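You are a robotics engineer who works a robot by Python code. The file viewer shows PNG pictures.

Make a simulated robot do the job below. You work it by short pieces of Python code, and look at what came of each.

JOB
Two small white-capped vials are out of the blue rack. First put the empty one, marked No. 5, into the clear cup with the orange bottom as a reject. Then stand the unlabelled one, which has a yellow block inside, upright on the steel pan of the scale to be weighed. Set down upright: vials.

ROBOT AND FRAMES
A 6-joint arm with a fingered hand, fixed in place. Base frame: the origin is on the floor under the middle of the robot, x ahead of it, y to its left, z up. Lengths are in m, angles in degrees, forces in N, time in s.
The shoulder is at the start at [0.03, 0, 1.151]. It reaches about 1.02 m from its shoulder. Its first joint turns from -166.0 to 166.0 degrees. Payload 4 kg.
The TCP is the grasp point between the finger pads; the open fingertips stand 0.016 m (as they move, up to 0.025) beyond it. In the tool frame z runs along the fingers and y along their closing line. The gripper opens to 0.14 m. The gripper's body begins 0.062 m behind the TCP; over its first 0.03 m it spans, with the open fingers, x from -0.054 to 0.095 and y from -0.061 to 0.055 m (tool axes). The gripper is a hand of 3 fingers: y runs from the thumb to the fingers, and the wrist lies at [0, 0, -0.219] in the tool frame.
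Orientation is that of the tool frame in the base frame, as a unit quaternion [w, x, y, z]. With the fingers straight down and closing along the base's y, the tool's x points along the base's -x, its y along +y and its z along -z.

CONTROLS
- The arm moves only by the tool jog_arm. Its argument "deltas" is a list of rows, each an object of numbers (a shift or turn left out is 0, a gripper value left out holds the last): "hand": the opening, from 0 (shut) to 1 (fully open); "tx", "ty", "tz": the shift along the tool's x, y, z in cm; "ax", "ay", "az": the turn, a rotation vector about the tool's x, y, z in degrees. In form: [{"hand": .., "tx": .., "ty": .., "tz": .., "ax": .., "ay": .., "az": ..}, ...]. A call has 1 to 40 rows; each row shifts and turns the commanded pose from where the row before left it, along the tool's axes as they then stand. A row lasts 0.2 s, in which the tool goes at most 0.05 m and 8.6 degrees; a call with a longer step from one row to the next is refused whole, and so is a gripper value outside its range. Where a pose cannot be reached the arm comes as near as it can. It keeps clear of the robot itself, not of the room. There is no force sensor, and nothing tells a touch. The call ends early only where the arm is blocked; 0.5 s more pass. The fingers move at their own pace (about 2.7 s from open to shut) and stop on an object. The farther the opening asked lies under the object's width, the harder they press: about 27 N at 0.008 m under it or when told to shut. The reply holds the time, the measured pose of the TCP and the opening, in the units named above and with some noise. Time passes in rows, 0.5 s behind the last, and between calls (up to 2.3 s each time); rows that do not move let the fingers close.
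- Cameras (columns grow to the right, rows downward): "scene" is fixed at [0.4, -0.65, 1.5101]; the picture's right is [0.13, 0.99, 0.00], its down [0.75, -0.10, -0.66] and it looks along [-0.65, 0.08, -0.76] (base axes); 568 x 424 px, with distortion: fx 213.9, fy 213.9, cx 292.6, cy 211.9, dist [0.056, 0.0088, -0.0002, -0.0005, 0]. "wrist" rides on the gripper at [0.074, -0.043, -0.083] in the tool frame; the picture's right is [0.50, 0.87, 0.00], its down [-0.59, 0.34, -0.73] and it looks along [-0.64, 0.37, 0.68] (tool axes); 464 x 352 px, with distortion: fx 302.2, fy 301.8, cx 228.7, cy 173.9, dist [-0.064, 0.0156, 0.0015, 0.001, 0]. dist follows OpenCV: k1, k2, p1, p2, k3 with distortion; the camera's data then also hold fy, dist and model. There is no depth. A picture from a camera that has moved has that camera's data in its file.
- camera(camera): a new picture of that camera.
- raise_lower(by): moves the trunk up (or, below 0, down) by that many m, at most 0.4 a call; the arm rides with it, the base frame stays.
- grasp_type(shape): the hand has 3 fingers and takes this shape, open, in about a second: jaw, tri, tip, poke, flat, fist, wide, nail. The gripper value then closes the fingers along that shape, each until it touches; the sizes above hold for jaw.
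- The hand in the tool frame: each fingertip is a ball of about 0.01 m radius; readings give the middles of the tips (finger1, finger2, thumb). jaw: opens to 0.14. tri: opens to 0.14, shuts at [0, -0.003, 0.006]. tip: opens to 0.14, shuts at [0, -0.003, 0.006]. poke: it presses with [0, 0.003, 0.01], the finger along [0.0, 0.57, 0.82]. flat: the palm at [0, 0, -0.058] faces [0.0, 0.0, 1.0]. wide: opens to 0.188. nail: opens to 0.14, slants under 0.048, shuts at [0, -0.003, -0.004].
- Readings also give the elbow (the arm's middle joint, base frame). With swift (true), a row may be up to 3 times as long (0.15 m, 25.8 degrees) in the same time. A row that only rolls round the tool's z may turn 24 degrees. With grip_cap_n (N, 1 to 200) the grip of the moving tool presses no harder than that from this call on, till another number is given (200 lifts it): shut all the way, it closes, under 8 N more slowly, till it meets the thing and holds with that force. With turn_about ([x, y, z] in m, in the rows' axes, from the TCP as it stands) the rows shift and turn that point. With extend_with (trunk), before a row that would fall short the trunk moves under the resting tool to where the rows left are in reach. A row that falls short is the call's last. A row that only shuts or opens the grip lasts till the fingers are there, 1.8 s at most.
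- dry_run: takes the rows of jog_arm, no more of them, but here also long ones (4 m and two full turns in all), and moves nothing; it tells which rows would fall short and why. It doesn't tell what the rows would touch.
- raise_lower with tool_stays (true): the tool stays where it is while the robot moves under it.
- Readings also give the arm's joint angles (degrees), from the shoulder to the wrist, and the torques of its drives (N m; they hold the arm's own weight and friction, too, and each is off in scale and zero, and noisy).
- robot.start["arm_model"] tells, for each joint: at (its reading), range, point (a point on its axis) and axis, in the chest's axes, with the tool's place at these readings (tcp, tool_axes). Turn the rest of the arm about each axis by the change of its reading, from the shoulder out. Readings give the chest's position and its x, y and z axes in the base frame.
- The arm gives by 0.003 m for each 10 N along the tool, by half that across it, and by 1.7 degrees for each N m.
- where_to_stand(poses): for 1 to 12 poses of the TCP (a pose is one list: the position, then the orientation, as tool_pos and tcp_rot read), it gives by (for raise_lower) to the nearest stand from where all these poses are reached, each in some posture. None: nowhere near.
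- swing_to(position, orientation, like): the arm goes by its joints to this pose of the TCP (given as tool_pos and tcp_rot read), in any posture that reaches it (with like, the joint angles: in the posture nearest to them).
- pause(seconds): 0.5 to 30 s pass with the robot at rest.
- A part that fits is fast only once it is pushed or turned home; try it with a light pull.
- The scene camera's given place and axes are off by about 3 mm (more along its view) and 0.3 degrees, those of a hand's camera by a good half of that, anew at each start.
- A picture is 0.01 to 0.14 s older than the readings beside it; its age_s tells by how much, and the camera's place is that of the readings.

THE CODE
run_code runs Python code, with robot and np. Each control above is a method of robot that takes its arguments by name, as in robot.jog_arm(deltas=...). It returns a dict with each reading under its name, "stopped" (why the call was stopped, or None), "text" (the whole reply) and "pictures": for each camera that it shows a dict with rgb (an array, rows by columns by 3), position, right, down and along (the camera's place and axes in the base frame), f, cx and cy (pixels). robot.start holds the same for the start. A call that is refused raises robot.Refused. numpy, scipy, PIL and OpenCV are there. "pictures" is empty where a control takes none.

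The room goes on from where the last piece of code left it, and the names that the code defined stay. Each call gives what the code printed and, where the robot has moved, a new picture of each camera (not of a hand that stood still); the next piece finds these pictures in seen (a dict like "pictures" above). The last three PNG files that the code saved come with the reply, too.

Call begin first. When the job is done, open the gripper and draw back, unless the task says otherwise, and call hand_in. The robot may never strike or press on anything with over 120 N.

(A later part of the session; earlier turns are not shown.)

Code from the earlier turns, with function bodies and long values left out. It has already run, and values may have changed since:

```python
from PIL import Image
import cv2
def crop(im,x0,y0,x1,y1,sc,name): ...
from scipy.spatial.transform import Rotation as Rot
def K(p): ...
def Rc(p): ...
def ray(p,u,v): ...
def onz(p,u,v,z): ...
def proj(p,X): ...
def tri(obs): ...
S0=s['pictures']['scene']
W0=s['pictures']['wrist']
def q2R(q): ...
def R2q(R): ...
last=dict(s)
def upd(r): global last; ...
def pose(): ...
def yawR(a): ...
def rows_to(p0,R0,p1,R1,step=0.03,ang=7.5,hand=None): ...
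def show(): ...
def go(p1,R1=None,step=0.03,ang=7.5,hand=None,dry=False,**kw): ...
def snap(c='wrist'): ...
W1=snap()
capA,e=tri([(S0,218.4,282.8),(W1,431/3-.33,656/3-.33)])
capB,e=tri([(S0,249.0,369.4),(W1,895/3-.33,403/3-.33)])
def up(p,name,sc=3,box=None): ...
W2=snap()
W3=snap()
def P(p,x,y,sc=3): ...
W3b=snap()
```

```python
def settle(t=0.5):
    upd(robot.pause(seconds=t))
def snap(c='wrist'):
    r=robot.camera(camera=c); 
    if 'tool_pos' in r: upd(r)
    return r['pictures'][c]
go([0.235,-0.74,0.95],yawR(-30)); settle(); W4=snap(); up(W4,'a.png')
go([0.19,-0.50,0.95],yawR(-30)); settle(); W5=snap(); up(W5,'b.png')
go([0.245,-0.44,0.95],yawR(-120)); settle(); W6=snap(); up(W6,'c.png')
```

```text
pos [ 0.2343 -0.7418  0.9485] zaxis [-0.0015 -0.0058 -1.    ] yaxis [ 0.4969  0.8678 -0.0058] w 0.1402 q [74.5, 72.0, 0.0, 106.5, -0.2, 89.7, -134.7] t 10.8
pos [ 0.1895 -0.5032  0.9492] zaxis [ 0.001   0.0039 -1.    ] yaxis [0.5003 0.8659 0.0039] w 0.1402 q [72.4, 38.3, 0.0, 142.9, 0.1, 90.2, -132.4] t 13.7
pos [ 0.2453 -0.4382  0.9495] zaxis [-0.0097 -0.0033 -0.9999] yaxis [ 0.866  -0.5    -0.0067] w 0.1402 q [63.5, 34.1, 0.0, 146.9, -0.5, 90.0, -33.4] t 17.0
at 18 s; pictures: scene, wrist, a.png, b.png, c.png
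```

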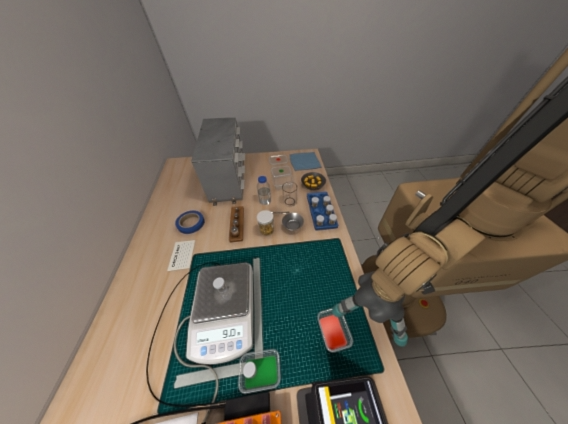

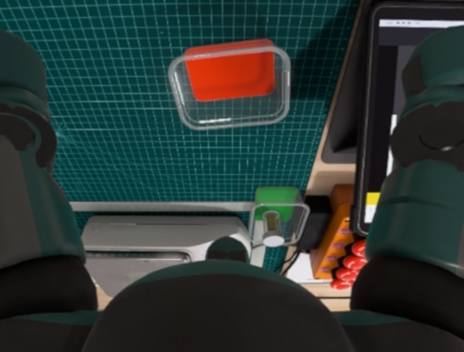

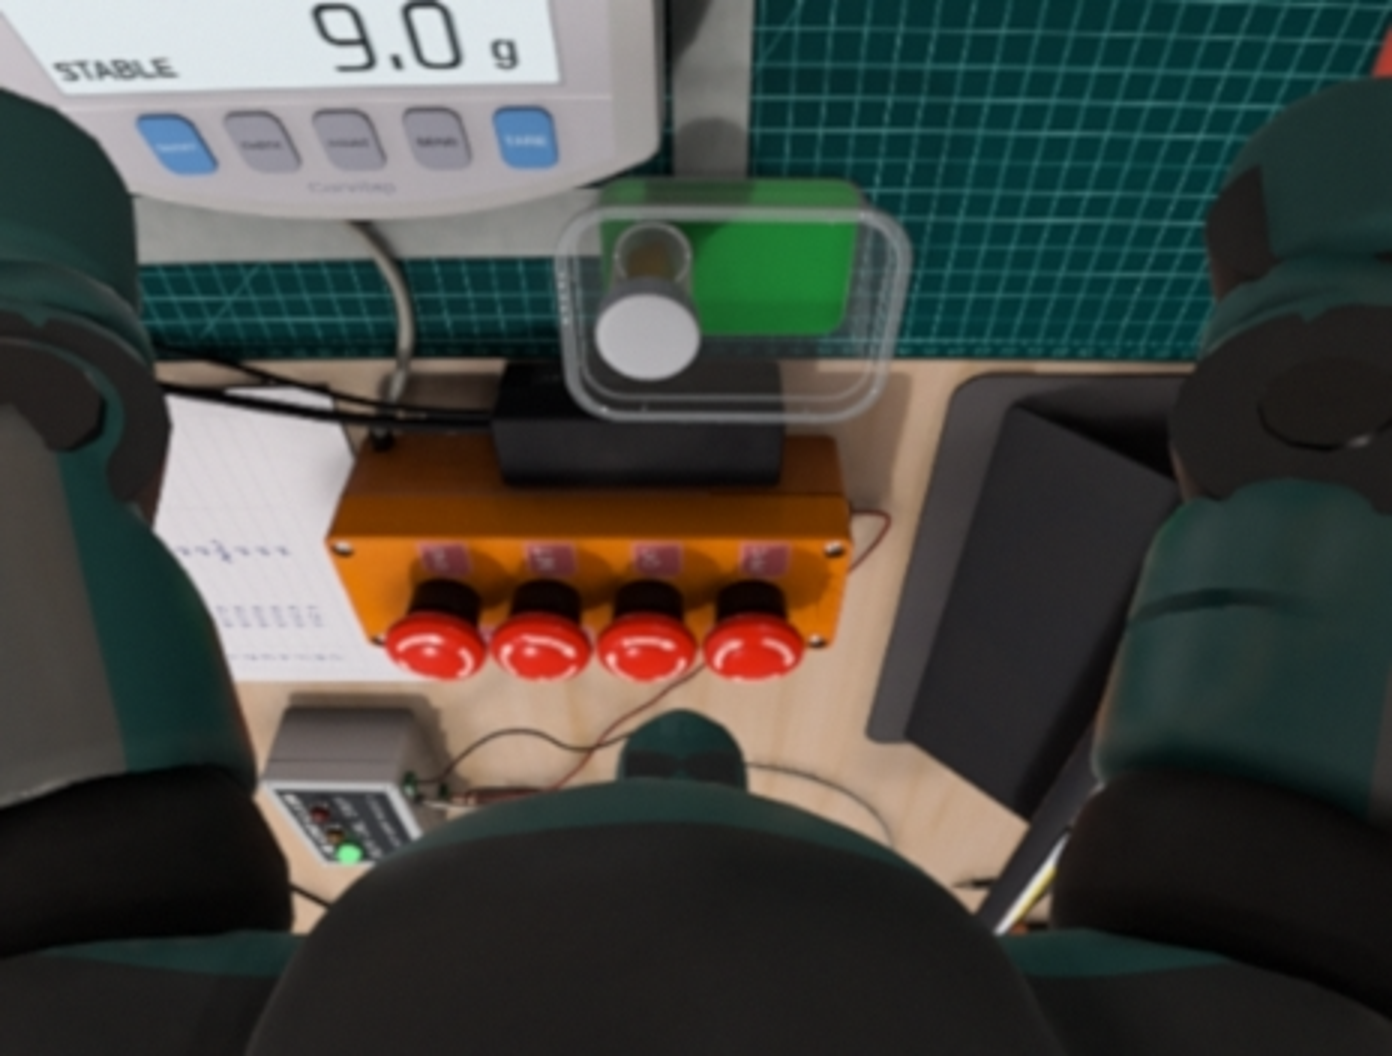

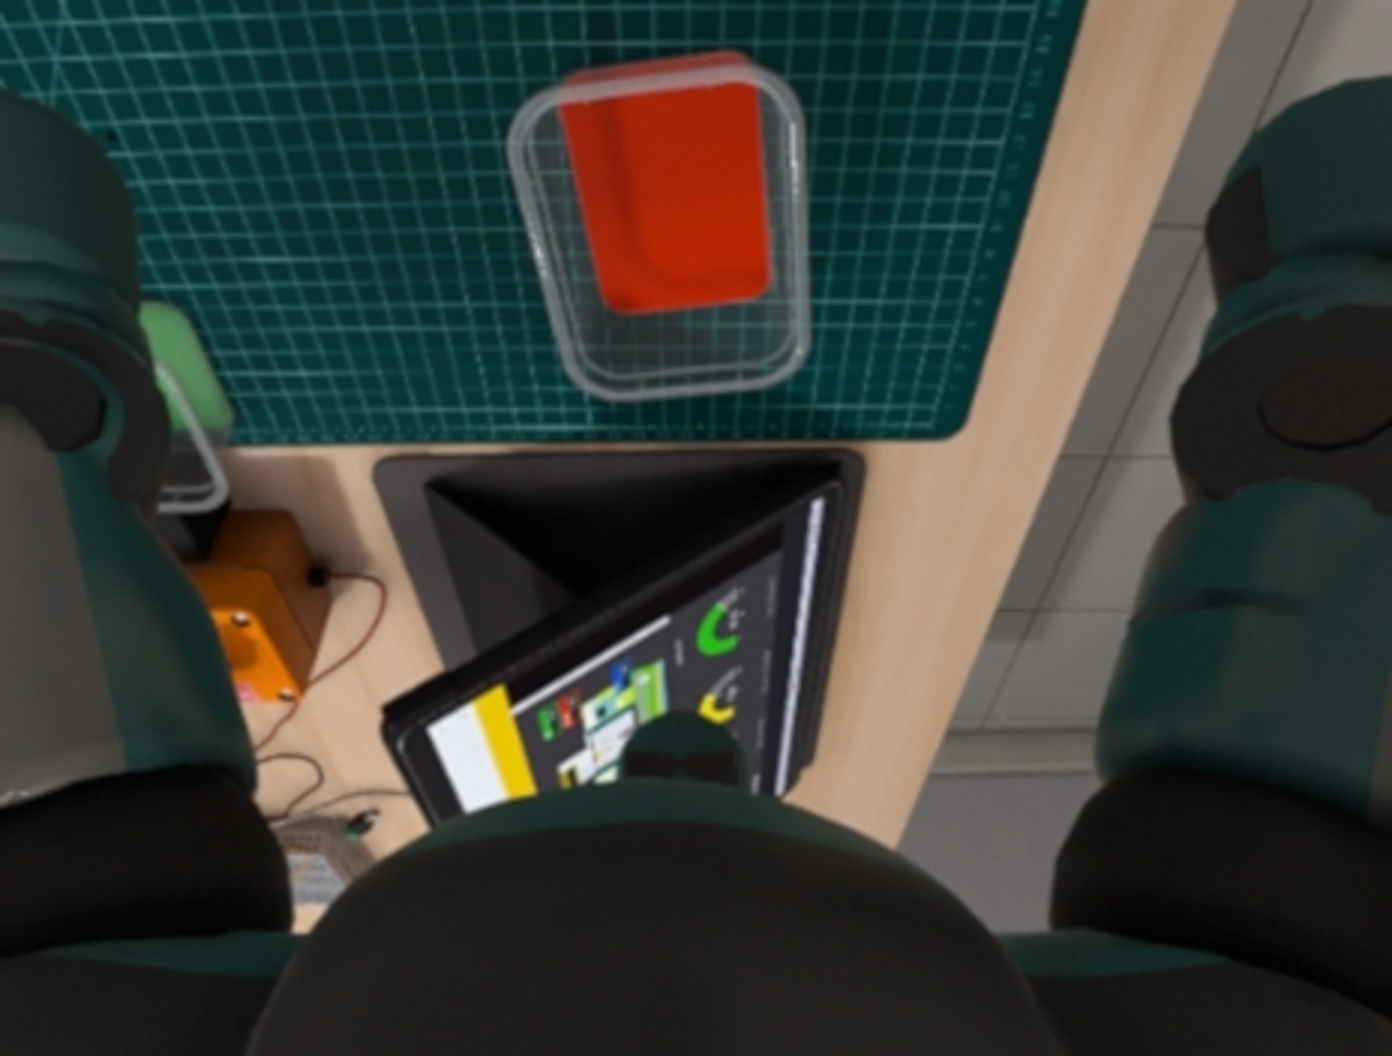

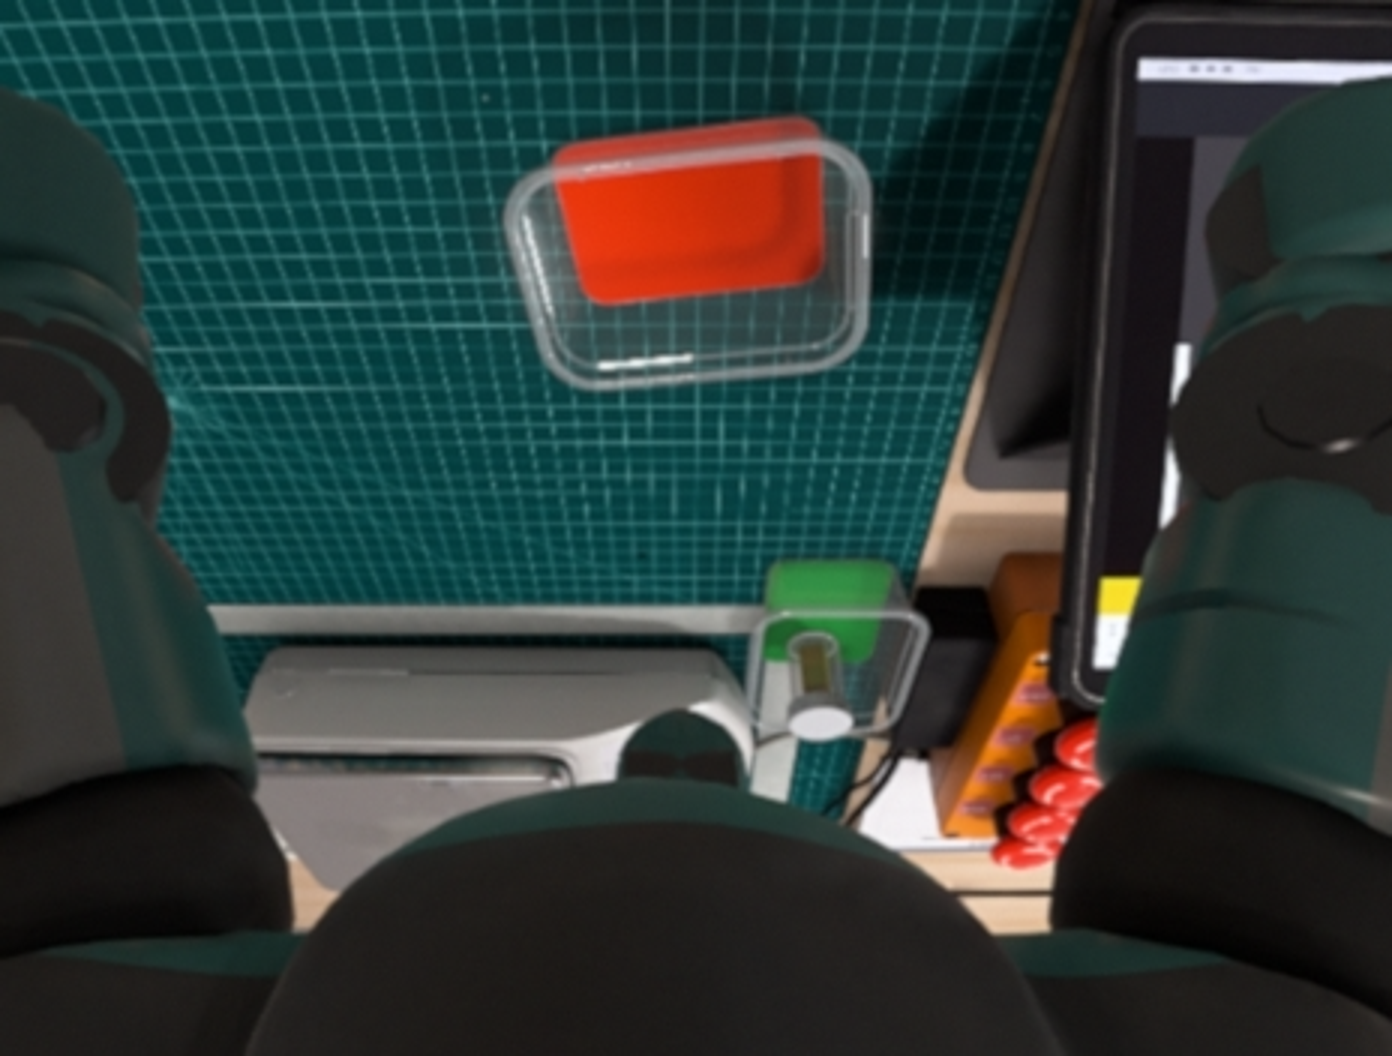

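```python
from scipy.optimize import least_squares
def sdf(pt,cx,cy,yaw,a,b,r):
    c,s_=np.cos(yaw),np.sin(yaw); x=(pt[0]-cx)*c+(pt[1]-cy)*s_; y=-(pt[0]-cx)*s_+(pt[1]-cy)*c
    q=np.array([abs(x)-a+r,abs(y)-b+r]); return np.linalg.norm(np.maximum(q,0))+min(max(q),0)-r
def fitrr(obs,x0):
    f=lambda x:[sdf(onz(p,u,v,x[6]),*x[:6]) for p,u,v in obs]
    o=least_squares(f,x0,x_scale=0.01); print('fit',o.x,'deg',np.degrees(o.x[2]),'rms',np.sqrt(np.mean(o.fun**2))); return o.x
def P8(p,x,y,ox,oy,sc=8): return (p,ox+(x+.5)/sc-.5,oy+(y+.5)/sc-.5)
g=[P8(W3b,x,y,200,0) for x,y in [(400,95),(600,95),(780,100),(157,300),(157,600),(162,850),(955,280),(905,560),(850,820),(500,985),(640,985),(200,175),(915,145),(780,945),(205,950)]]
g+=[P(W4,x,y) for x,y in [(650,203),(800,202),(556,270),(562,360),(912,260),(895,360),(700,423),(800,423),(580,220),(893,218),(585,405),(868,405)]]
g+=[P(W6,x,y) for x,y in [(820,609),(880,609),(750,680),(915,680),(860,738)]]
g+=[P(W1,x,y) for x,y in [(900,231),(970,232),(818,290),(808,400),(1022,280),(990,400),(930,436)]]
G=fitrr(g,[0.32,-0.73,0,0.038,0.052,0.015,0.795])
o=[P(W5,x,y) for x,y in [(620,77),(720,65),(507,150),(532,260),(555,350),(806,130),(810,250),(812,340),(640,402),(740,394),(530,103),(785,80),(585,390),(795,373)]]
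o+=[P(W6,x,y) for x,y in [(600,161),(780,139),(503,220),(530,320),(873,200),(869,310),(620,389),(780,376),(520,183),(855,152),(560,374),(848,358)]]
O=fitrr(o,[0.26,-0.5,0.1,0.052,0.038,0.015,0.795])
of=[P(W5,x,y) for x,y in [(600,65),(700,52),(565,130),(595,270),(760,130),(768,260),(650,313),(740,304),(609,308),(765,293)]]
of+=[P(W6,x,y) for x,y in [(600,140),(780,118),(560,200),(580,275),(823,200),(825,255),(620,304),(780,286),(591,298),(818,277)]]
OF=fitrr(of,[0.26,-0.5,0.1,0.04,0.028,0.008,0.755])
print('capB',tri([P(W1,895,403),P8(W3b,489,846,200,0),P(W4,647,336),P(W6,821,723)]))
print('baseB',tri([P(W1,880,343),P8(W3b,457,637,200,0),P(W4,652,255),P(W6,813,648)]))
print('capB dia',np.linalg.norm(onz(*P(W4,595,333),0.802)-onz(*P(W4,700,338),0.802)))
print('capA dia',np.linalg.norm(onz(*P(W2,561,493),0.878)-onz(*P(W2,673,493),0.878)))
print('base dia',np.linalg.norm(onz(*P(W2,583,385),0.831)-onz(*P(W2,663,385),0.831)))
print('tablet top corner',tri([P(W5,388,720),P(W6,1062,690)]))
print('mat corner',tri([P(W5,957,432),(W0,137,57)]))
print('screw',tri([P(W1,1156,287),P(W3,1159,114),P(W4,834,549),P(W5,240,620)]))
print('btn',tri([P(W1,756,445),P(W2,1107,183),P(W3,597,384),P(W4,526,138)]))
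```

```text
fit [ 0.3135 -0.7264  0.0071  0.041   0.0542  0.0228  0.794 ] deg 0.4095712088007877 rms 0.0012352755620558256
fit [ 0.2464 -0.5055  0.111   0.0535  0.0407  0.0204  0.7944] deg 6.362173162510436 rms 0.0011217536581740756
fit [ 0.2462 -0.5057  0.1181  0.0433  0.03    0.0094  0.7573] deg 6.768005161961354 rms 0.0010284683121599416
capB (array([ 0.3104, -0.752 ,  0.8033]), [array([-0.3,  1.3]), array([0.4, 0.1]), array([ 1.1, -1. ]), array([ 0.5, -0.5])])
baseB (array([ 0.31  , -0.7519,  0.7578]), [array([-0.4,  0.8]), array([0.5, 1. ]), array([ 1.2, -0.5]), array([ 0.3, -0.6])])
capB dia 0.03222460667104327
capA dia 0.032293526367040956
base dia 0.0257934468682312
tablet top corner (array([ 0.3632, -0.5996,  0.8807]), [array([ 0.1, -0.3]), array([0.2, 0.3])])
mat corner (array([ 0.3585, -0.3897,  0.7493]), [array([-0.8,  1.2]), array([ 1.2, -0.8])])
screw (array([ 0.4013, -0.6854,  0.8108]), [array([-0.3,  1. ]), array([0.7, 1.1]), array([0.7, 0.1]), array([ 0.9, -1. ])])
btn (array([ 0.2509, -0.783 ,  0.7964]), [array([0.1, 0.8]), array([ 0.4, -0.3]), array([ 1., -0.]), array([ 0.7, -2.1])])
at 18 s; pictures: none, as the robot has not moved
```

```python
go([0.15,-0.55,0.97],yawR(-120))
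def hand(h,**kw):
    r=upd(robot.jog_arm(deltas=[{'hand':float(h)}],**kw)); return r
tiles=[]
for sh in ['jaw','tri','tip','nail']:
    upd(robot.grasp_type(shape=sh))
    row=[]
    for h in (0.6,0.4,0.3,0.22):
        hand(h); 
        if h==0.6: settle()
        print(sh,h,last['grip_width'],last['fingertips'])
        if h in(0.4,0.22): row.append(snap()['rgb'])
    tiles.append(np.hstack(row))
Image.fromarray(np.vstack(tiles)).save('a.png')
```

```text
pos [ 0.1503 -0.551   0.971 ] zaxis [ 0.0032  0.0065 -1.    ] yaxis [ 0.8683 -0.4961 -0.0004] w 0.1402 q [77.9, 39.4, 0.0, 136.0, 0.2, 90.3, -48.1] t 19.0
jaw 0.6 0.0836 [[0.0449, 0.0267, 0.0054], [-0.045, 0.0251, 0.0054], [-0.0005, -0.0514, 0.0053]]
jaw 0.4 0.0556 [[0.0325, 0.0186, 0.0044], [-0.0325, 0.0178, 0.0049], [0.0003, -0.0381, 0.0057]]
jaw 0.3 0.0432 [[0.0264, 0.0155, 0.0049], [-0.0258, 0.0153, 0.0045], [0.0008, -0.0298, 0.0056]]
jaw 0.22 0.0318 [[0.0161, 0.0103, 0.0024], [-0.0167, 0.0094, 0.0023], [0.0004, -0.021, 0.0028]]
tri 0.6 0.0833 [[0.0455, 0.0258, 0.006], [-0.0466, 0.0263, 0.0067], [0.0012, -0.0522, 0.0047]]
tri 0.4 0.055 [[0.0293, 0.0174, 0.0049], [-0.0298, 0.0181, 0.0039], [0.0004, -0.0359, 0.0048]]
tri 0.3 0.043 [[0.0254, 0.0147, 0.0041], [-0.0263, 0.0146, 0.0051], [0.0007, -0.0296, 0.0048]]
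tri 0.22 0.0323 [[0.0177, 0.0112, 0.0019], [-0.0183, 0.0107, 0.0027], [0.0001, -0.0213, 0.0039]]
tip 0.6 0.0843 [[0.0462, 0.026, 0.0063], [-0.0457, 0.0256, 0.0059], [-0.0002, -0.0524, 0.0065]]
tip 0.4 0.0523 [[0.0252, 0.0137, 0.0021], [-0.0234, 0.0141, 0.0019], [0.0, -0.0325, 0.003]]
tip 0.3 0.0409 [[0.0278, 0.0161, 0.0061], [-0.0266, 0.0166, 0.0056], [0.0001, -0.0323, 0.0061]]
tip 0.22 0.031 [[0.0226, 0.0129, 0.0062], [-0.0224, 0.0133, 0.0053], [0.0006, -0.0259, 0.0061]]
nail 0.6 0.0831 [[0.0445, 0.0261, 0.0059], [-0.0454, 0.0262, 0.0041], [0.0, -0.0522, 0.0046]]
nail 0.4 0.0547 [[0.0297, 0.0181, -0.0022], [-0.0296, 0.0181, -0.0019], [0.0, -0.0375, -0.0026]]
nail 0.3 0.0417 [[0.0254, 0.0141, -0.0061], [-0.0246, 0.0141, -0.0057], [0.0009, -0.0301, -0.0061]]
nail 0.22 0.0292 [[0.0199, 0.0115, -0.006], [-0.0205, 0.013, -0.0059], [0.0006, -0.0239, -0.005]]
at 46 s; pictures: scene, wrist, a.png
```

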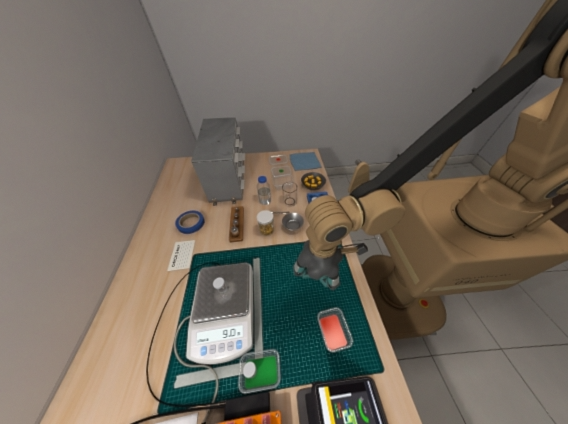

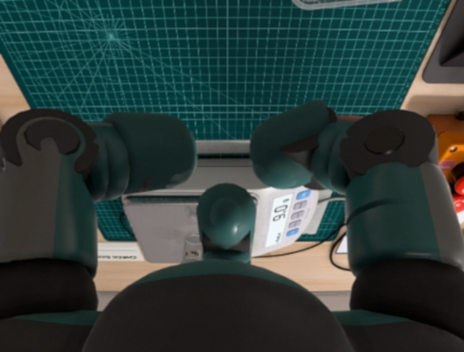

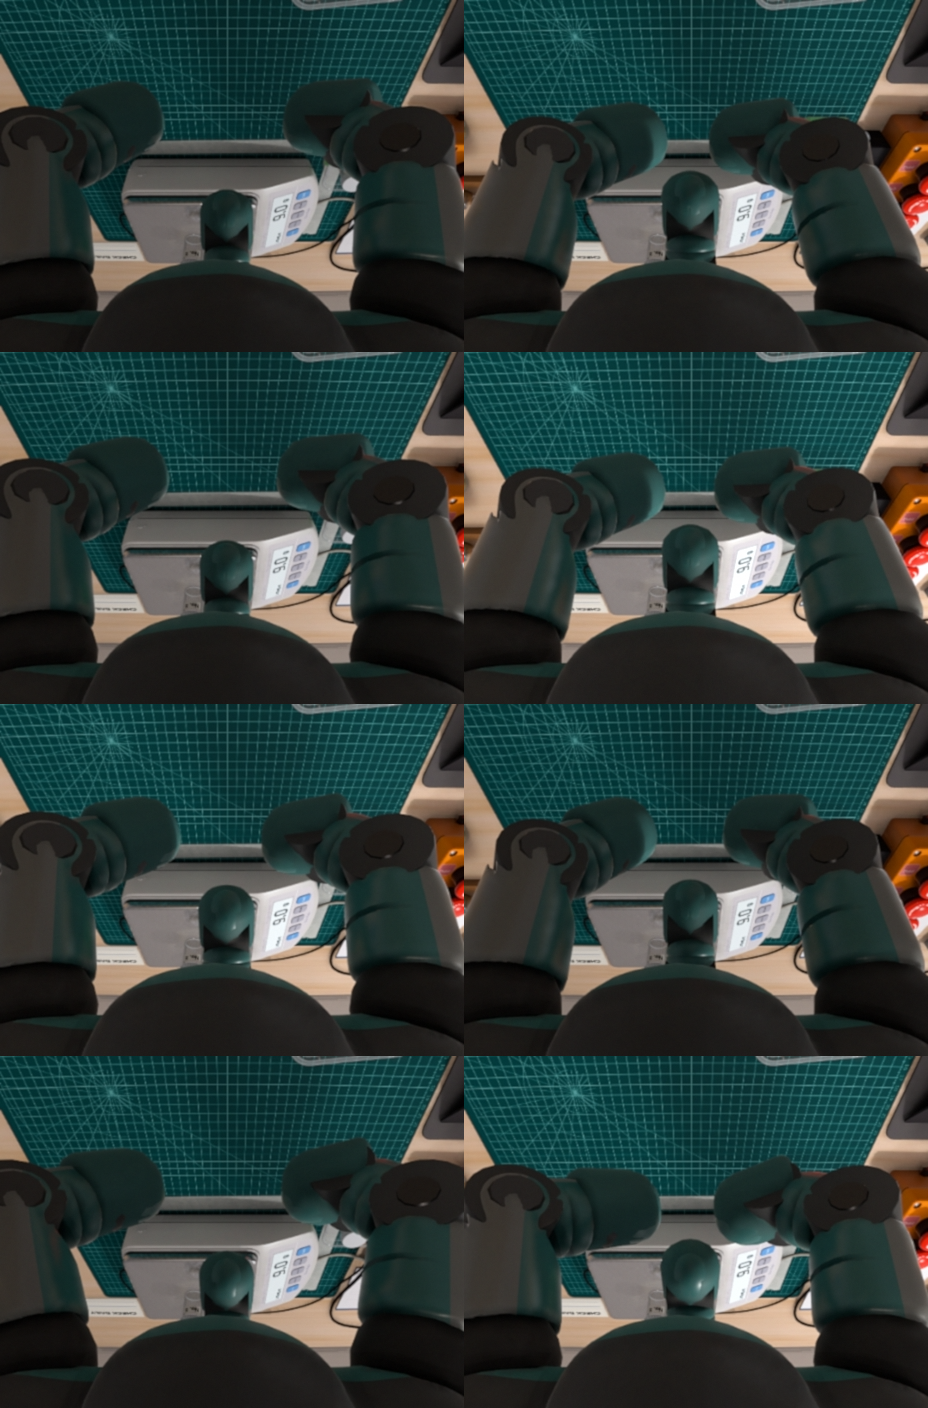

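```python
def tips():
    t=np.array(last['fingertips']); return 'w %.4f r %s z %s t %.1f'%(last['grip_width'],np.hypot(t[:,0],t[:,1]).round(4),t[:,2],last['time_s'])
tiles=[]
for sh in ['jaw','tip']:
    upd(robot.grasp_type(shape=sh)); row=[]
    for h in (0.3,0.23,0.29):
        hand(h); print(sh,h,tips())
        settle(); print('   ',tips())
        settle(); print('   ',tips())
        if h<0.3: row.append(snap()['rgb'])
    tiles.append(np.hstack(row))
Image.fromarray(np.vstack(tiles)).resize((1392,1056),Image.BICUBIC).save('a.png')
```

```text
jaw 0.3 w 0.0405 r [0.0275 0.0274 0.0296] z [0.0039 0.0042 0.0051] t 49.8
    w 0.0414 r [0.0322 0.0308 0.0312] z [0.0056 0.0055 0.0053] t 50.3
    w 0.0414 r [0.0322 0.0308 0.0312] z [0.0056 0.0055 0.0053] t 50.8
jaw 0.23 w 0.0309 r [0.0236 0.0232 0.0255] z [0.0045 0.0049 0.0053] t 52.3
    w 0.0317 r [0.0261 0.0268 0.0258] z [0.0063 0.0052 0.0047] t 52.8
    w 0.0320 r [0.0261 0.0268 0.0258] z [0.0063 0.0052 0.0047] t 53.3
jaw 0.29 w 0.0403 r [0.0302 0.0303 0.0319] z [0.0046 0.0061 0.0048] t 54.0
    w 0.0409 r [0.0302 0.0304 0.0319] z [0.0057 0.0048 0.0048] t 54.5
    w 0.0409 r [0.0302 0.0304 0.0319] z [0.0057 0.0048 0.0048] t 55.0
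tip 0.3 w 0.0443 r [0.0294 0.0305 0.03  ] z [0.0047 0.0035 0.0039] t 58.2
    w 0.0410 r [0.03   0.03   0.0308] z [0.0051 0.0052 0.0065] t 58.7
    w 0.0414 r [0.0308 0.0314 0.0308] z [0.005  0.0059 0.0065] t 59.2
tip 0.23 w 0.0334 r [0.0241 0.0247 0.0259] z [0.0041 0.0049 0.0051] t 60.7
    w 0.0322 r [0.0263 0.0262 0.0265] z [0.0049 0.0048 0.006 ] t 61.2
    w 0.0322 r [0.0263 0.0262 0.0265] z [0.0049 0.0048 0.006 ] t 61.8
tip 0.29 w 0.0391 r [0.0302 0.0299 0.0312] z [0.0063 0.0051 0.0059] t 62.5
    w 0.0392 r [0.0302 0.0299 0.0312] z [0.0063 0.0051 0.0059] t 63.1
    w 0.0392 r [0.0302 0.0299 0.0312] z [0.0063 0.0051 0.0059] t 63.6
at 64 s; pictures: scene, wrist, a.png
```

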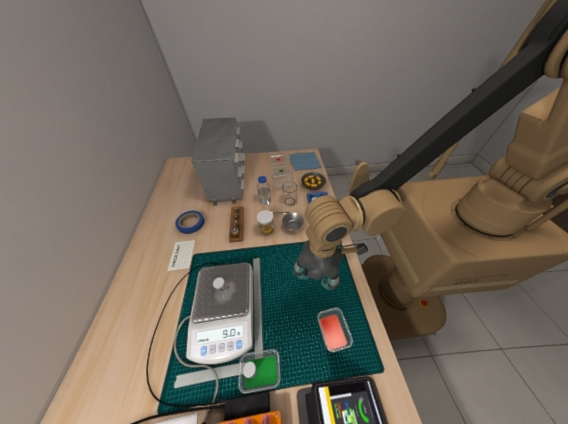

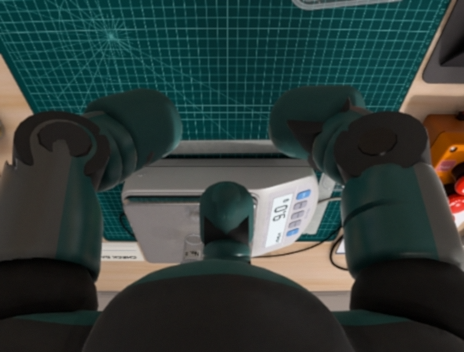

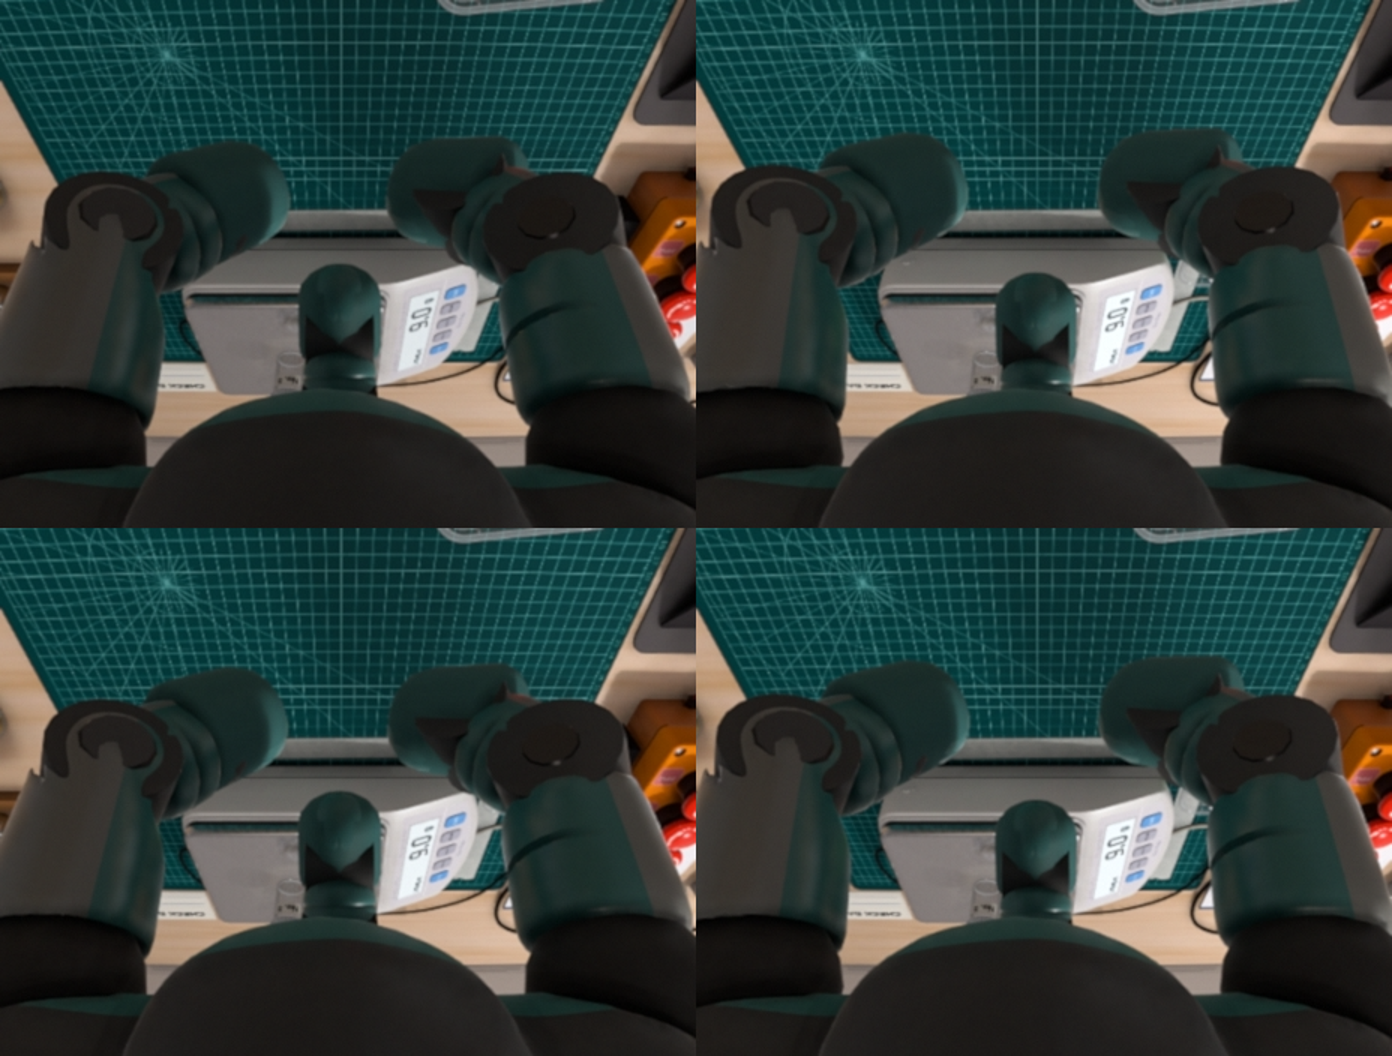

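```python
upd(robot.grasp_type(shape='jaw'))
poses=[[0.100,-0.837,0.878]+R2q(yawR(-83.5)),[0.100,-0.837,0.95]+R2q(yawR(-83.5)),[0.246,-0.5055,0.803]+R2q(yawR(-83.5)),[0.31,-0.752,0.803]+R2q(yawR(-60)),[0.31,-0.752,0.95]+R2q(yawR(-60))]
poses=[[float(x) for x in p] for p in poses]
r=robot.where_to_stand(poses=poses); print(r['text'])
go([0.100,-0.837,0.878],yawR(-83.5),dry=True)
go([0.31,-0.752,0.803],yawR(-60),dry=True)
go([0.246,-0.5055,0.803],yawR(-83.5),dry=True)
print(last['trunk travel left (down, up)'],last['elbow'])
```

```text
by: None
would fall short: row 10, 11 (row 10: joint 2 at its end (1 is at the shoulder); short by 0.026 m and 3.0 degrees; no clear posture reaches the last pose from here; it does with the tool turned by [-30.0, -3.0, 0.0] degrees about the base axes; with extend_with the robot looks for a place from which the rows are in reach)
fingertips at the last pose, as now bent (base frame): [[0.129, -0.765, 0.87], [0.144, -0.899, 0.869], [0.019, -0.844, 0.87]]
would fall short: row 10, 11 (row 10: joint 2 at its end (1 is at the shoulder); short by 0.017 m and 3.0 degrees; no clear posture reaches the last pose from here; it does with the tool turned by [-26.0, -15.0, 0.0] degrees about the base axes; with extend_with the robot looks for a place from which the rows are in reach)
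fingertips at the last pose, as now bent (base frame): [[0.308, -0.674, 0.795], [0.376, -0.791, 0.795], [0.239, -0.79, 0.796]]
every row is in reach
fingertips at the last pose, as now bent (base frame): [[0.276, -0.433, 0.796], [0.291, -0.568, 0.796], [0.166, -0.513, 0.796]]
[-0.15, 0.44] [0.0805, -0.2276, 1.4332]
at 64 s; pictures: scene, wrist
```

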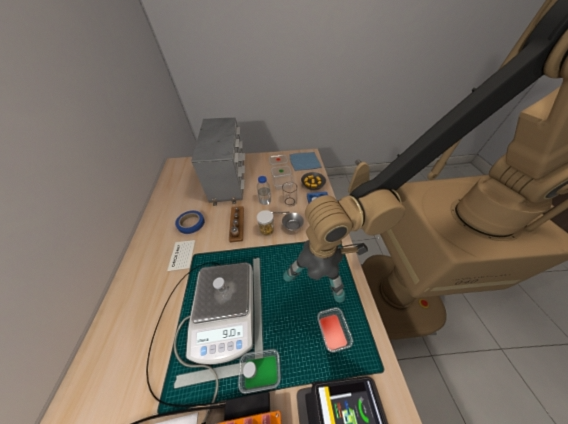

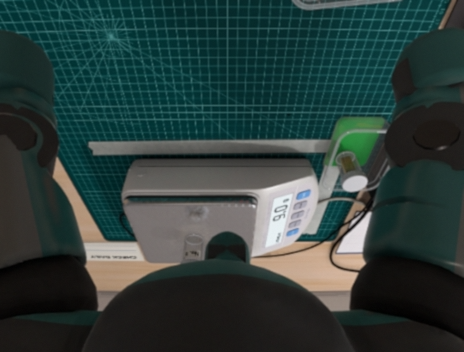

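```python
def tiltR(yaw,tilt,az=270):
    # fingers lean toward azimuth az
    a=np.radians(az); e=np.array([np.cos(a),np.sin(a),0]); axis=np.cross([0,0,-1],e)
    return Rot.from_rotvec(axis*np.radians(tilt))*yawR(yaw)
print(tiltR(-60,10).apply([0,0,1]))
def wts(ps):
    return robot.where_to_stand(poses=[[float(x) for x in list(p)+R2q(R)] for p,R in ps])['text']
for t in (2,4,6,8,10):
    print('B',t,wts([([0.31,-0.752,0.805],tiltR(-60,t,280))]))
for t in (10,12,14,16,18,20):
    print('A',t,wts([([0.10,-0.837,0.878],tiltR(-60,t,275))]))
```

```text
[-0.     -0.1736 -0.9848]
B 2 by: None
B 4 by: None
B 6 by: None
B 8 by: None
B 10 by: None
A 10 by: None
A 12 by: None
A 14 by: None
A 16 by: None
A 18 by: None
A 20 by: None
at 64 s; pictures: scene, wrist
```

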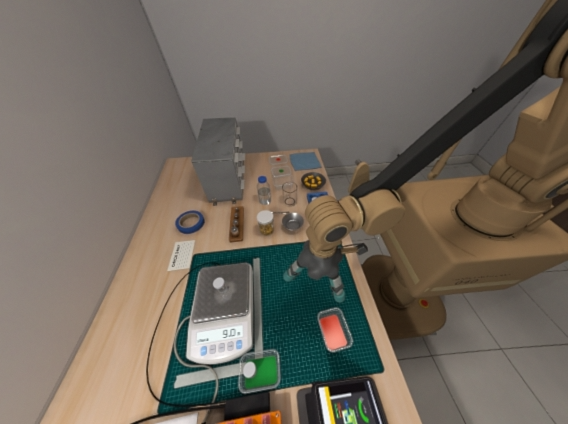

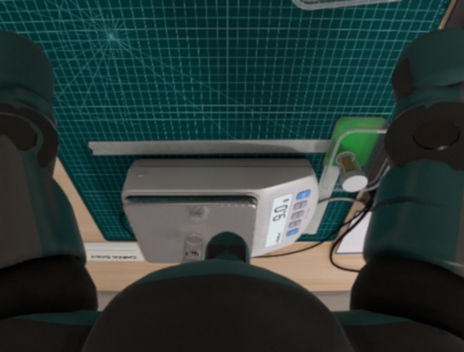

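```python
def dry(p1,R1):
    p0,R0=pose(); rows=rows_to(p0,R0,p1,R1,0.04,8)
    return robot.dry_run(deltas=rows[:40])['text'].split('\n')[0]
for dz in (0.05,0.1,0.15):
  for t in (4,8,12):
    print('B',dz,t,dry([0.31,-0.752,0.805+dz],tiltR(-60,t,285))[:150])
  for t in (14,18,22):
    print('A',dz,t,dry([0.10,-0.837,0.878+dz],tiltR(-60,t,275))[:150])
for t in (12,15,20,25,30): print(t,wts([([0.31,-0.752,0.805],tiltR(-60,t,285))]),wts([([0.10,-0.837,0.878],tiltR(-60,t+10,275))]))
```

```text
B 0.05 4 would fall short: row 8 (row 8: joint 2 at its end (1 is at the shoulder); short by 0.009 m and 2.0 degrees; the last pose is in reach with the trunk 
B 0.05 8 every row is in reach
B 0.05 12 every row is in reach
A 0.05 14 every row is in reach
A 0.05 18 every row is in reach
A 0.05 22 every row is in reach
B 0.1 4 every row is in reach
B 0.1 8 every row is in reach
B 0.1 12 every row is in reach
A 0.1 14 every row is in reach
A 0.1 18 every row is in reach
A 0.1 22 every row is in reach
B 0.15 4 every row is in reach
B 0.15 8 every row is in reach
B 0.15 12 every row is in reach
A 0.15 14 every row is in reach
A 0.15 18 every row is in reach
A 0.15 22 every row is in reach
12 by: -0.1 by: -0.1
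15 by: -0.1 by: 0.0
20 by: -0.1 by: 0.0
25 by: -0.1 by: 0.0
30 by: -0.1 by: -0.1
at 64 s; pictures: scene, wrist
```

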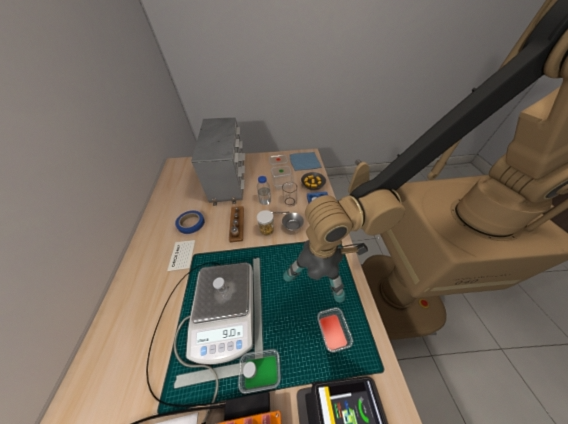

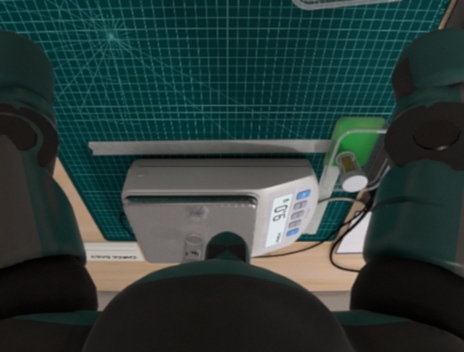

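```python
upd(robot.raise_lower(by=-0.09,tool_stays=True)); show(); print(last['chest position'])
RA=tiltR(-175,14,275)
hand(0.45)
for z in (0.878,0.90,0.92,0.94):
    print(z,dry([0.10,-0.837,z],RA)[:200])
zA=RA.apply([0,0,1])
go(np.array([0.10,-0.79,0.95]),RA); settle(); W7=snap(); up(W7,'a.png')
```

```text
pos [ 0.1507 -0.5512  0.9715] zaxis [ 0.0035  0.002  -1.    ] yaxis [ 0.8683 -0.4961  0.002 ] w 0.14 q [77.8, 30.5, 0.0, 123.6, 0.1, 90.2, -48.0] t 66.4
[0.0001, -0.0002, 1.0628]
0.878 every row is in reach
0.9 every row is in reach
0.92 every row is in reach
0.94 every row is in reach
pos [ 0.0983 -0.789   0.9492] zaxis [ 0.0224 -0.2355 -0.9716] yaxis [ 0.0859 -0.9678  0.2366] w 0.0636 q [85.0, 59.8, 0.0, 104.4, 0.1, 76.4, 0.0] t 70.8
at 71 s; pictures: scene, wrist, a.png
```

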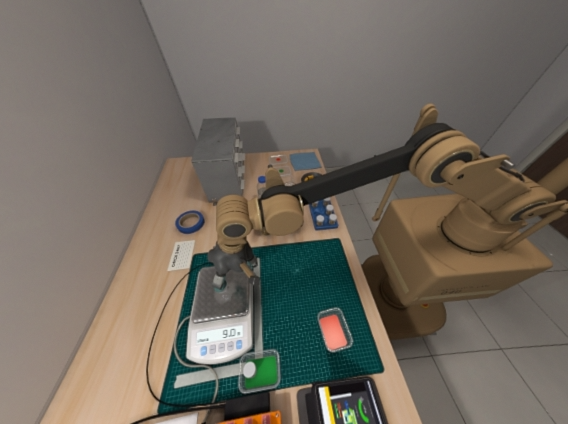

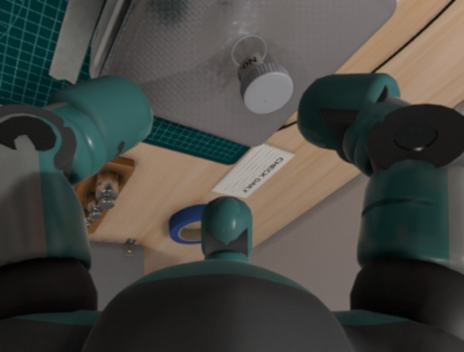

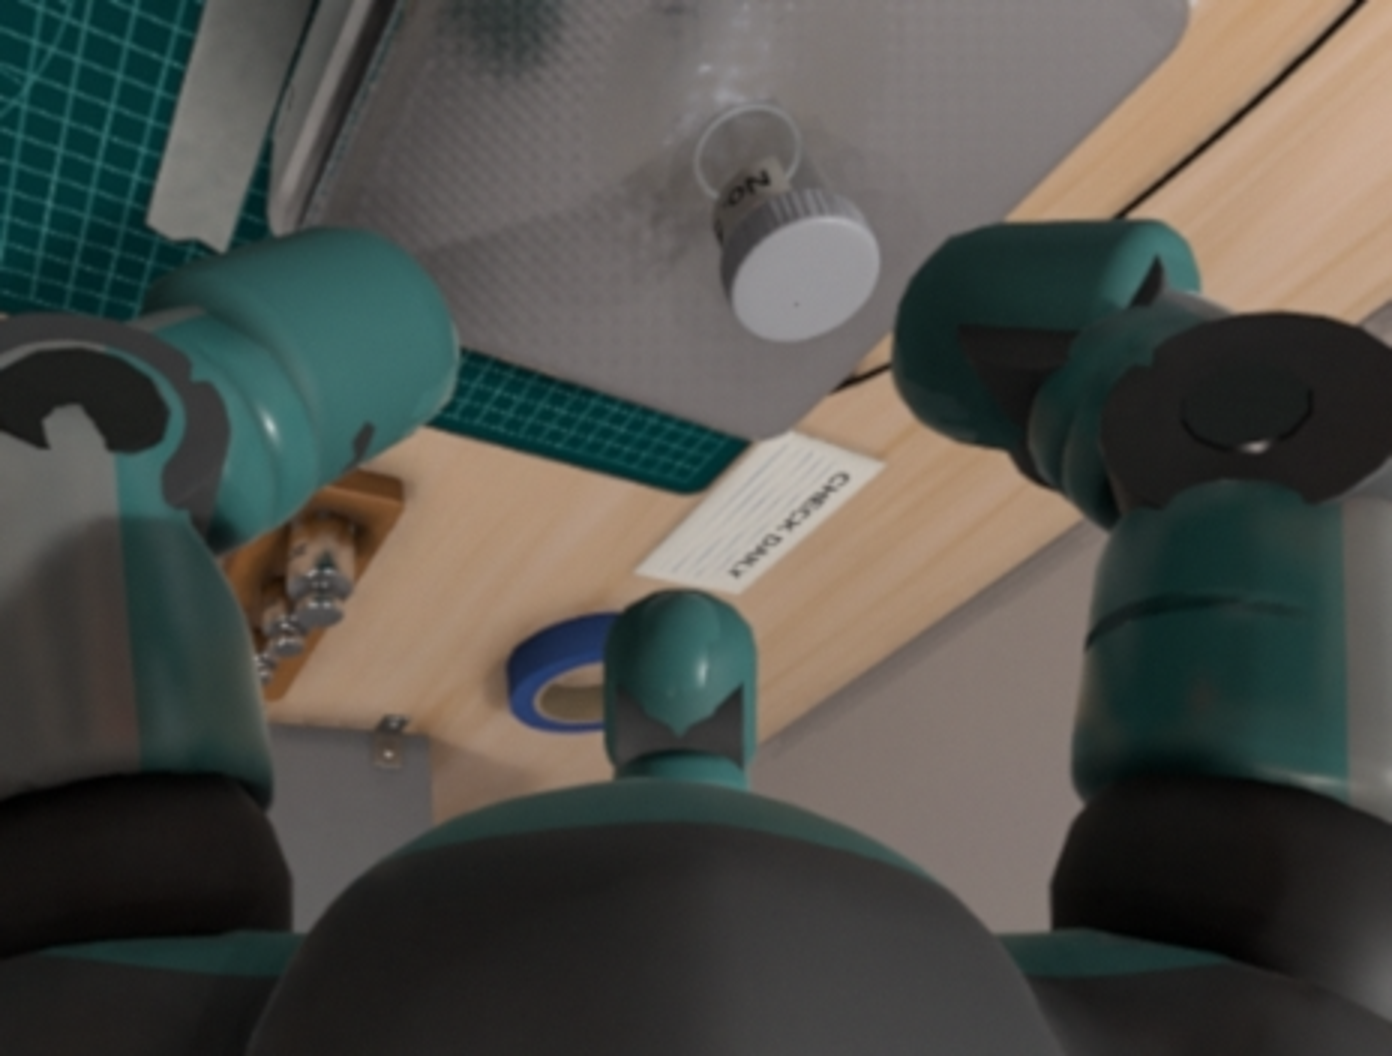

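```python
from scipy.ndimage import map_coordinates, gaussian_filter
def circ(c,r,n=(0,0,1),N=48):
    n=np.array(n,float);n/=np.linalg.norm(n);u=np.cross(n,[0,1,0.01]);u/=np.linalg.norm(u);v=np.cross(n,u)
    t=np.linspace(0,2*np.pi,N,endpoint=False); return np.array(c)+r*(np.outer(np.cos(t),u)+np.outer(np.sin(t),v))
def edges(p,c,r,n=(0,0,1),w=3.5,thr=5,N=48):
    g=p['rgb'].astype(float)[:,:,2]
    uv=proj(p,circ(c,r,n,N)); cen=uv.mean(0); out=[]
    for i in range(N):
        t=uv[(i+1)%N]-uv[i-1]; nn=np.array([t[1],-t[0]]);nn/=np.linalg.norm(nn)
        if nn@(uv[i]-cen)<0: nn=-nn
        ss=np.arange(-w,w+.01,0.1); pts=uv[i]+np.outer(ss,nn)
        val=map_coordinates(g,[pts[:,1],pts[:,0]],order=3,mode='nearest'); d=-np.gradient(gaussian_filter(val,4),0.1)
        k=np.argmax(d)
        if d[k]>thr and 3<k<len(ss)-4: out.append(pts[k])
    return np.array(out)
def capfit(views,c0,r0=0.016,fixr=False,it=3,w=3.5):
    x=np.array(list(c0)+[r0])
    for _ in range(it):
        E=[edges(p,x[:3],x[3],w=w) for p in views]
        D=[np.array([ray(p,*e)[1] for e in Ei]) for p,Ei in zip(views,E)]
        def f(x):
            res=[]
            for p,d in zip(views,D):
                o=p['position'];X=o+d*((x[2]-o[2])/d[:,2])[:,None]
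                res+=list((np.linalg.norm(X[:,:2]-x[:2],axis=1)-(r0 if fixr else x[3]))*300/np.linalg.norm(o-x[:3]))
            return res
        o=least_squares(f,x,loss='soft_l1',f_scale=0.3,x_scale=0.001);x=o.x
        if fixr:x[3]=r0
    return x,np.sqrt(np.mean(o.fun**2)),[len(e) for e in E]
def overlay(p,curves,name,box=None,sc=6):
    if box is None:
        uv=np.vstack([proj(p,c) for c in curves]); m=uv.mean(0); box=(int(m[0]-80),int(m[1]-80),int(m[0]+80),int(m[1]+80))
    im=Image.fromarray(p['rgb']).crop(box); im=np.array(im.resize((im.width*sc,im.height*sc),Image.BICUBIC))
    for c in curves:
        for u,v in proj(p,c): cv2.circle(im,(int(round((u-box[0]+.5)*sc-.5)),int(round((v-box[1]+.5)*sc-.5))),1,(255,0,0),-1)
    Image.fromarray(im).save(name)
print(tri([P(W1,431,656),P(W2,617,493),P(W7,805,278)]), tri([P(W1,448,577),P(W2,623,385),P(W7,748,154)]))
xA=capfit([W1,W2,W7],[0.1003,-0.8384,0.878]);print(xA)
for p in (W2,W7): print(capfit([p],xA[0][:3],0.016,True))
xB=capfit([W1,W3b,W4,W6],[0.3104,-0.752,0.8033]);print(xB)
for p in (W3b,W4): print(capfit([p],xB[0][:3],0.016,True))
c=xA[0][:3]
overlay(W7,[circ(c,0.016),circ(c-[0,0,0.011],0.016),circ(c-[0,0,0.048],0.013)],'a.png')
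```

```text
(array([ 0.1012, -0.8347,  0.8804]), [array([-0. ,  0.1]), array([ 0.4, -1.4]), array([1. , 1.5])]) (array([ 0.1007, -0.8344,  0.8336]), [array([-0. , -0.2]), array([ 0.6, -0.4]), array([0.2, 1.2])])
(array([ 0.102 , -0.8329,  0.8825,  0.0156]), np.float64(1.4356047359633064), [48, 48, 48])
(array([ 0.1003, -0.84  ,  0.8781,  0.016 ]), np.float64(0.1821980729819256), [48])
(array([ 0.1001, -0.8361,  0.8783,  0.016 ]), np.float64(0.4423963205524981), [48])
(array([ 0.3102, -0.7516,  0.8047,  0.0157]), np.float64(0.9522687925962776), [48, 48, 48, 48])
(array([ 0.3108, -0.7562,  0.7974,  0.016 ]), np.float64(0.8949862052020782), [48])
(array([ 0.3148, -0.7533,  0.8   ,  0.016 ]), np.float64(0.06695613064221864), [48])
at 71 s; pictures: a.png
```

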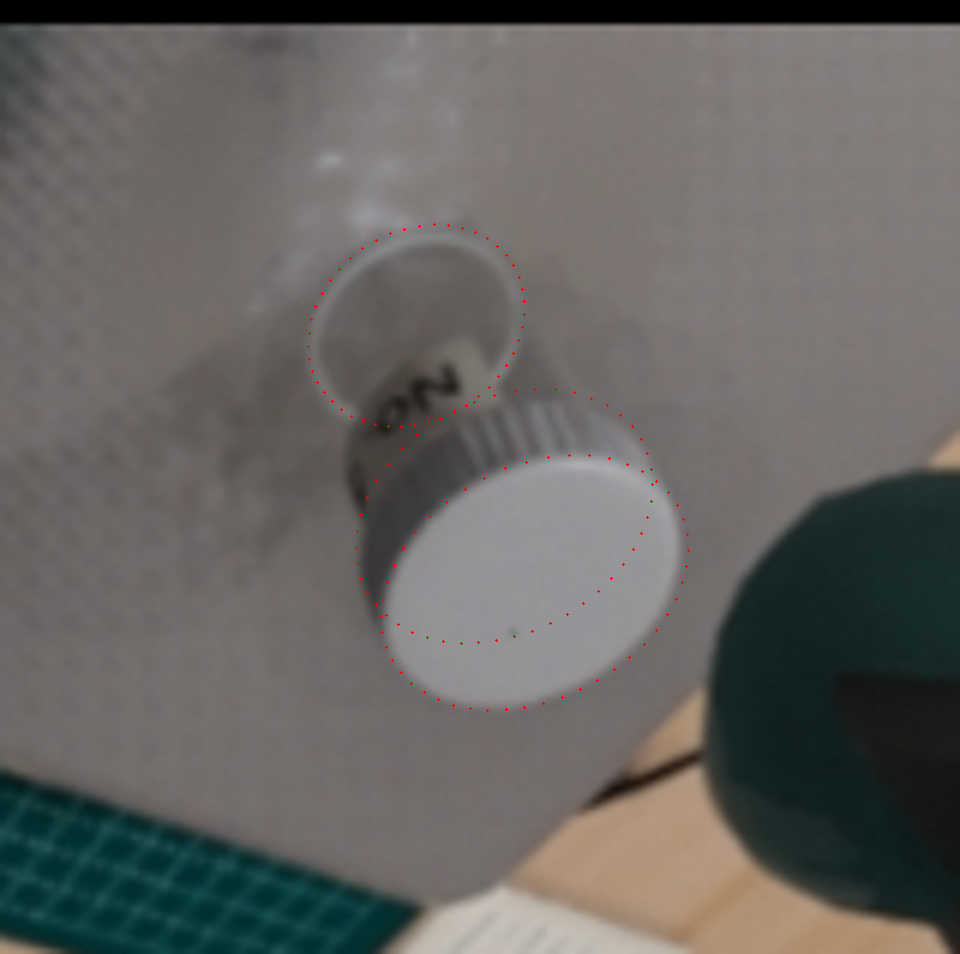

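```python
go(np.array([0.10,-0.815,0.925]),RA); settle(); W8=snap(); up(W8,'a.png')
T8=dict(last)
go(np.array([0.10,-0.80,0.935]),tiltR(-85,14,275)); settle(); W9=snap(); up(W9,'b.png')
go(np.array([0.10,-0.815,0.925]),RA); settle(); W10=snap()
for p in (W7,W8,W9,W10): print(capfit([p],[0.101,-0.835,0.880],0.0158,True,w=6))
p0,R0=pose(); print(R0.inv().apply(W10['position']-p0), R0.inv().apply(Rc(W10).T))
```

```text
pos [ 0.1004 -0.8137  0.9246] zaxis [ 0.0203 -0.2395 -0.9707] yaxis [ 0.0841 -0.967   0.2404] w 0.0636 q [85.0, 67.1, 0.0, 101.3, 0.0, 76.1, 0.0] t 72.2
pos [ 0.0987 -0.8024  0.9359] zaxis [ 0.0205 -0.2365 -0.9714] yaxis [ 0.996   0.0895 -0.0008] w 0.0636 q [85.1, 63.4, 0.0, 103.3, 0.1, 76.2, -90.3] t 75.7
pos [ 0.1021 -0.8154  0.9234] zaxis [ 0.0238 -0.2394 -0.9706] yaxis [ 0.0796 -0.9674  0.2405] w 0.0636 q [85.0, 67.3, 0.0, 101.3, 0.2, 76.0, 0.1] t 79.0
(array([ 0.101 , -0.8346,  0.88  ,  0.0158]), np.float64(0.47742892758885286), [48])
(array([ 0.1011, -0.8341,  0.8811,  0.0158]), np.float64(1.1376098668754422), [33])
(array([ 0.103 , -0.8386,  0.8818,  0.0158]), np.float64(0.25740361803052375), [48])
(array([ 0.1028, -0.8341,  0.8846,  0.0158]), np.float64(1.1849562214467948), [30])
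[ 0.0746 -0.0429 -0.0871] [[ 0.4994  0.8664 -0.001 ]
 [-0.5873  0.3377 -0.7355]
 [-0.637   0.3678  0.6774]]
at 79 s; pictures: scene, wrist, a.png, b.png
```

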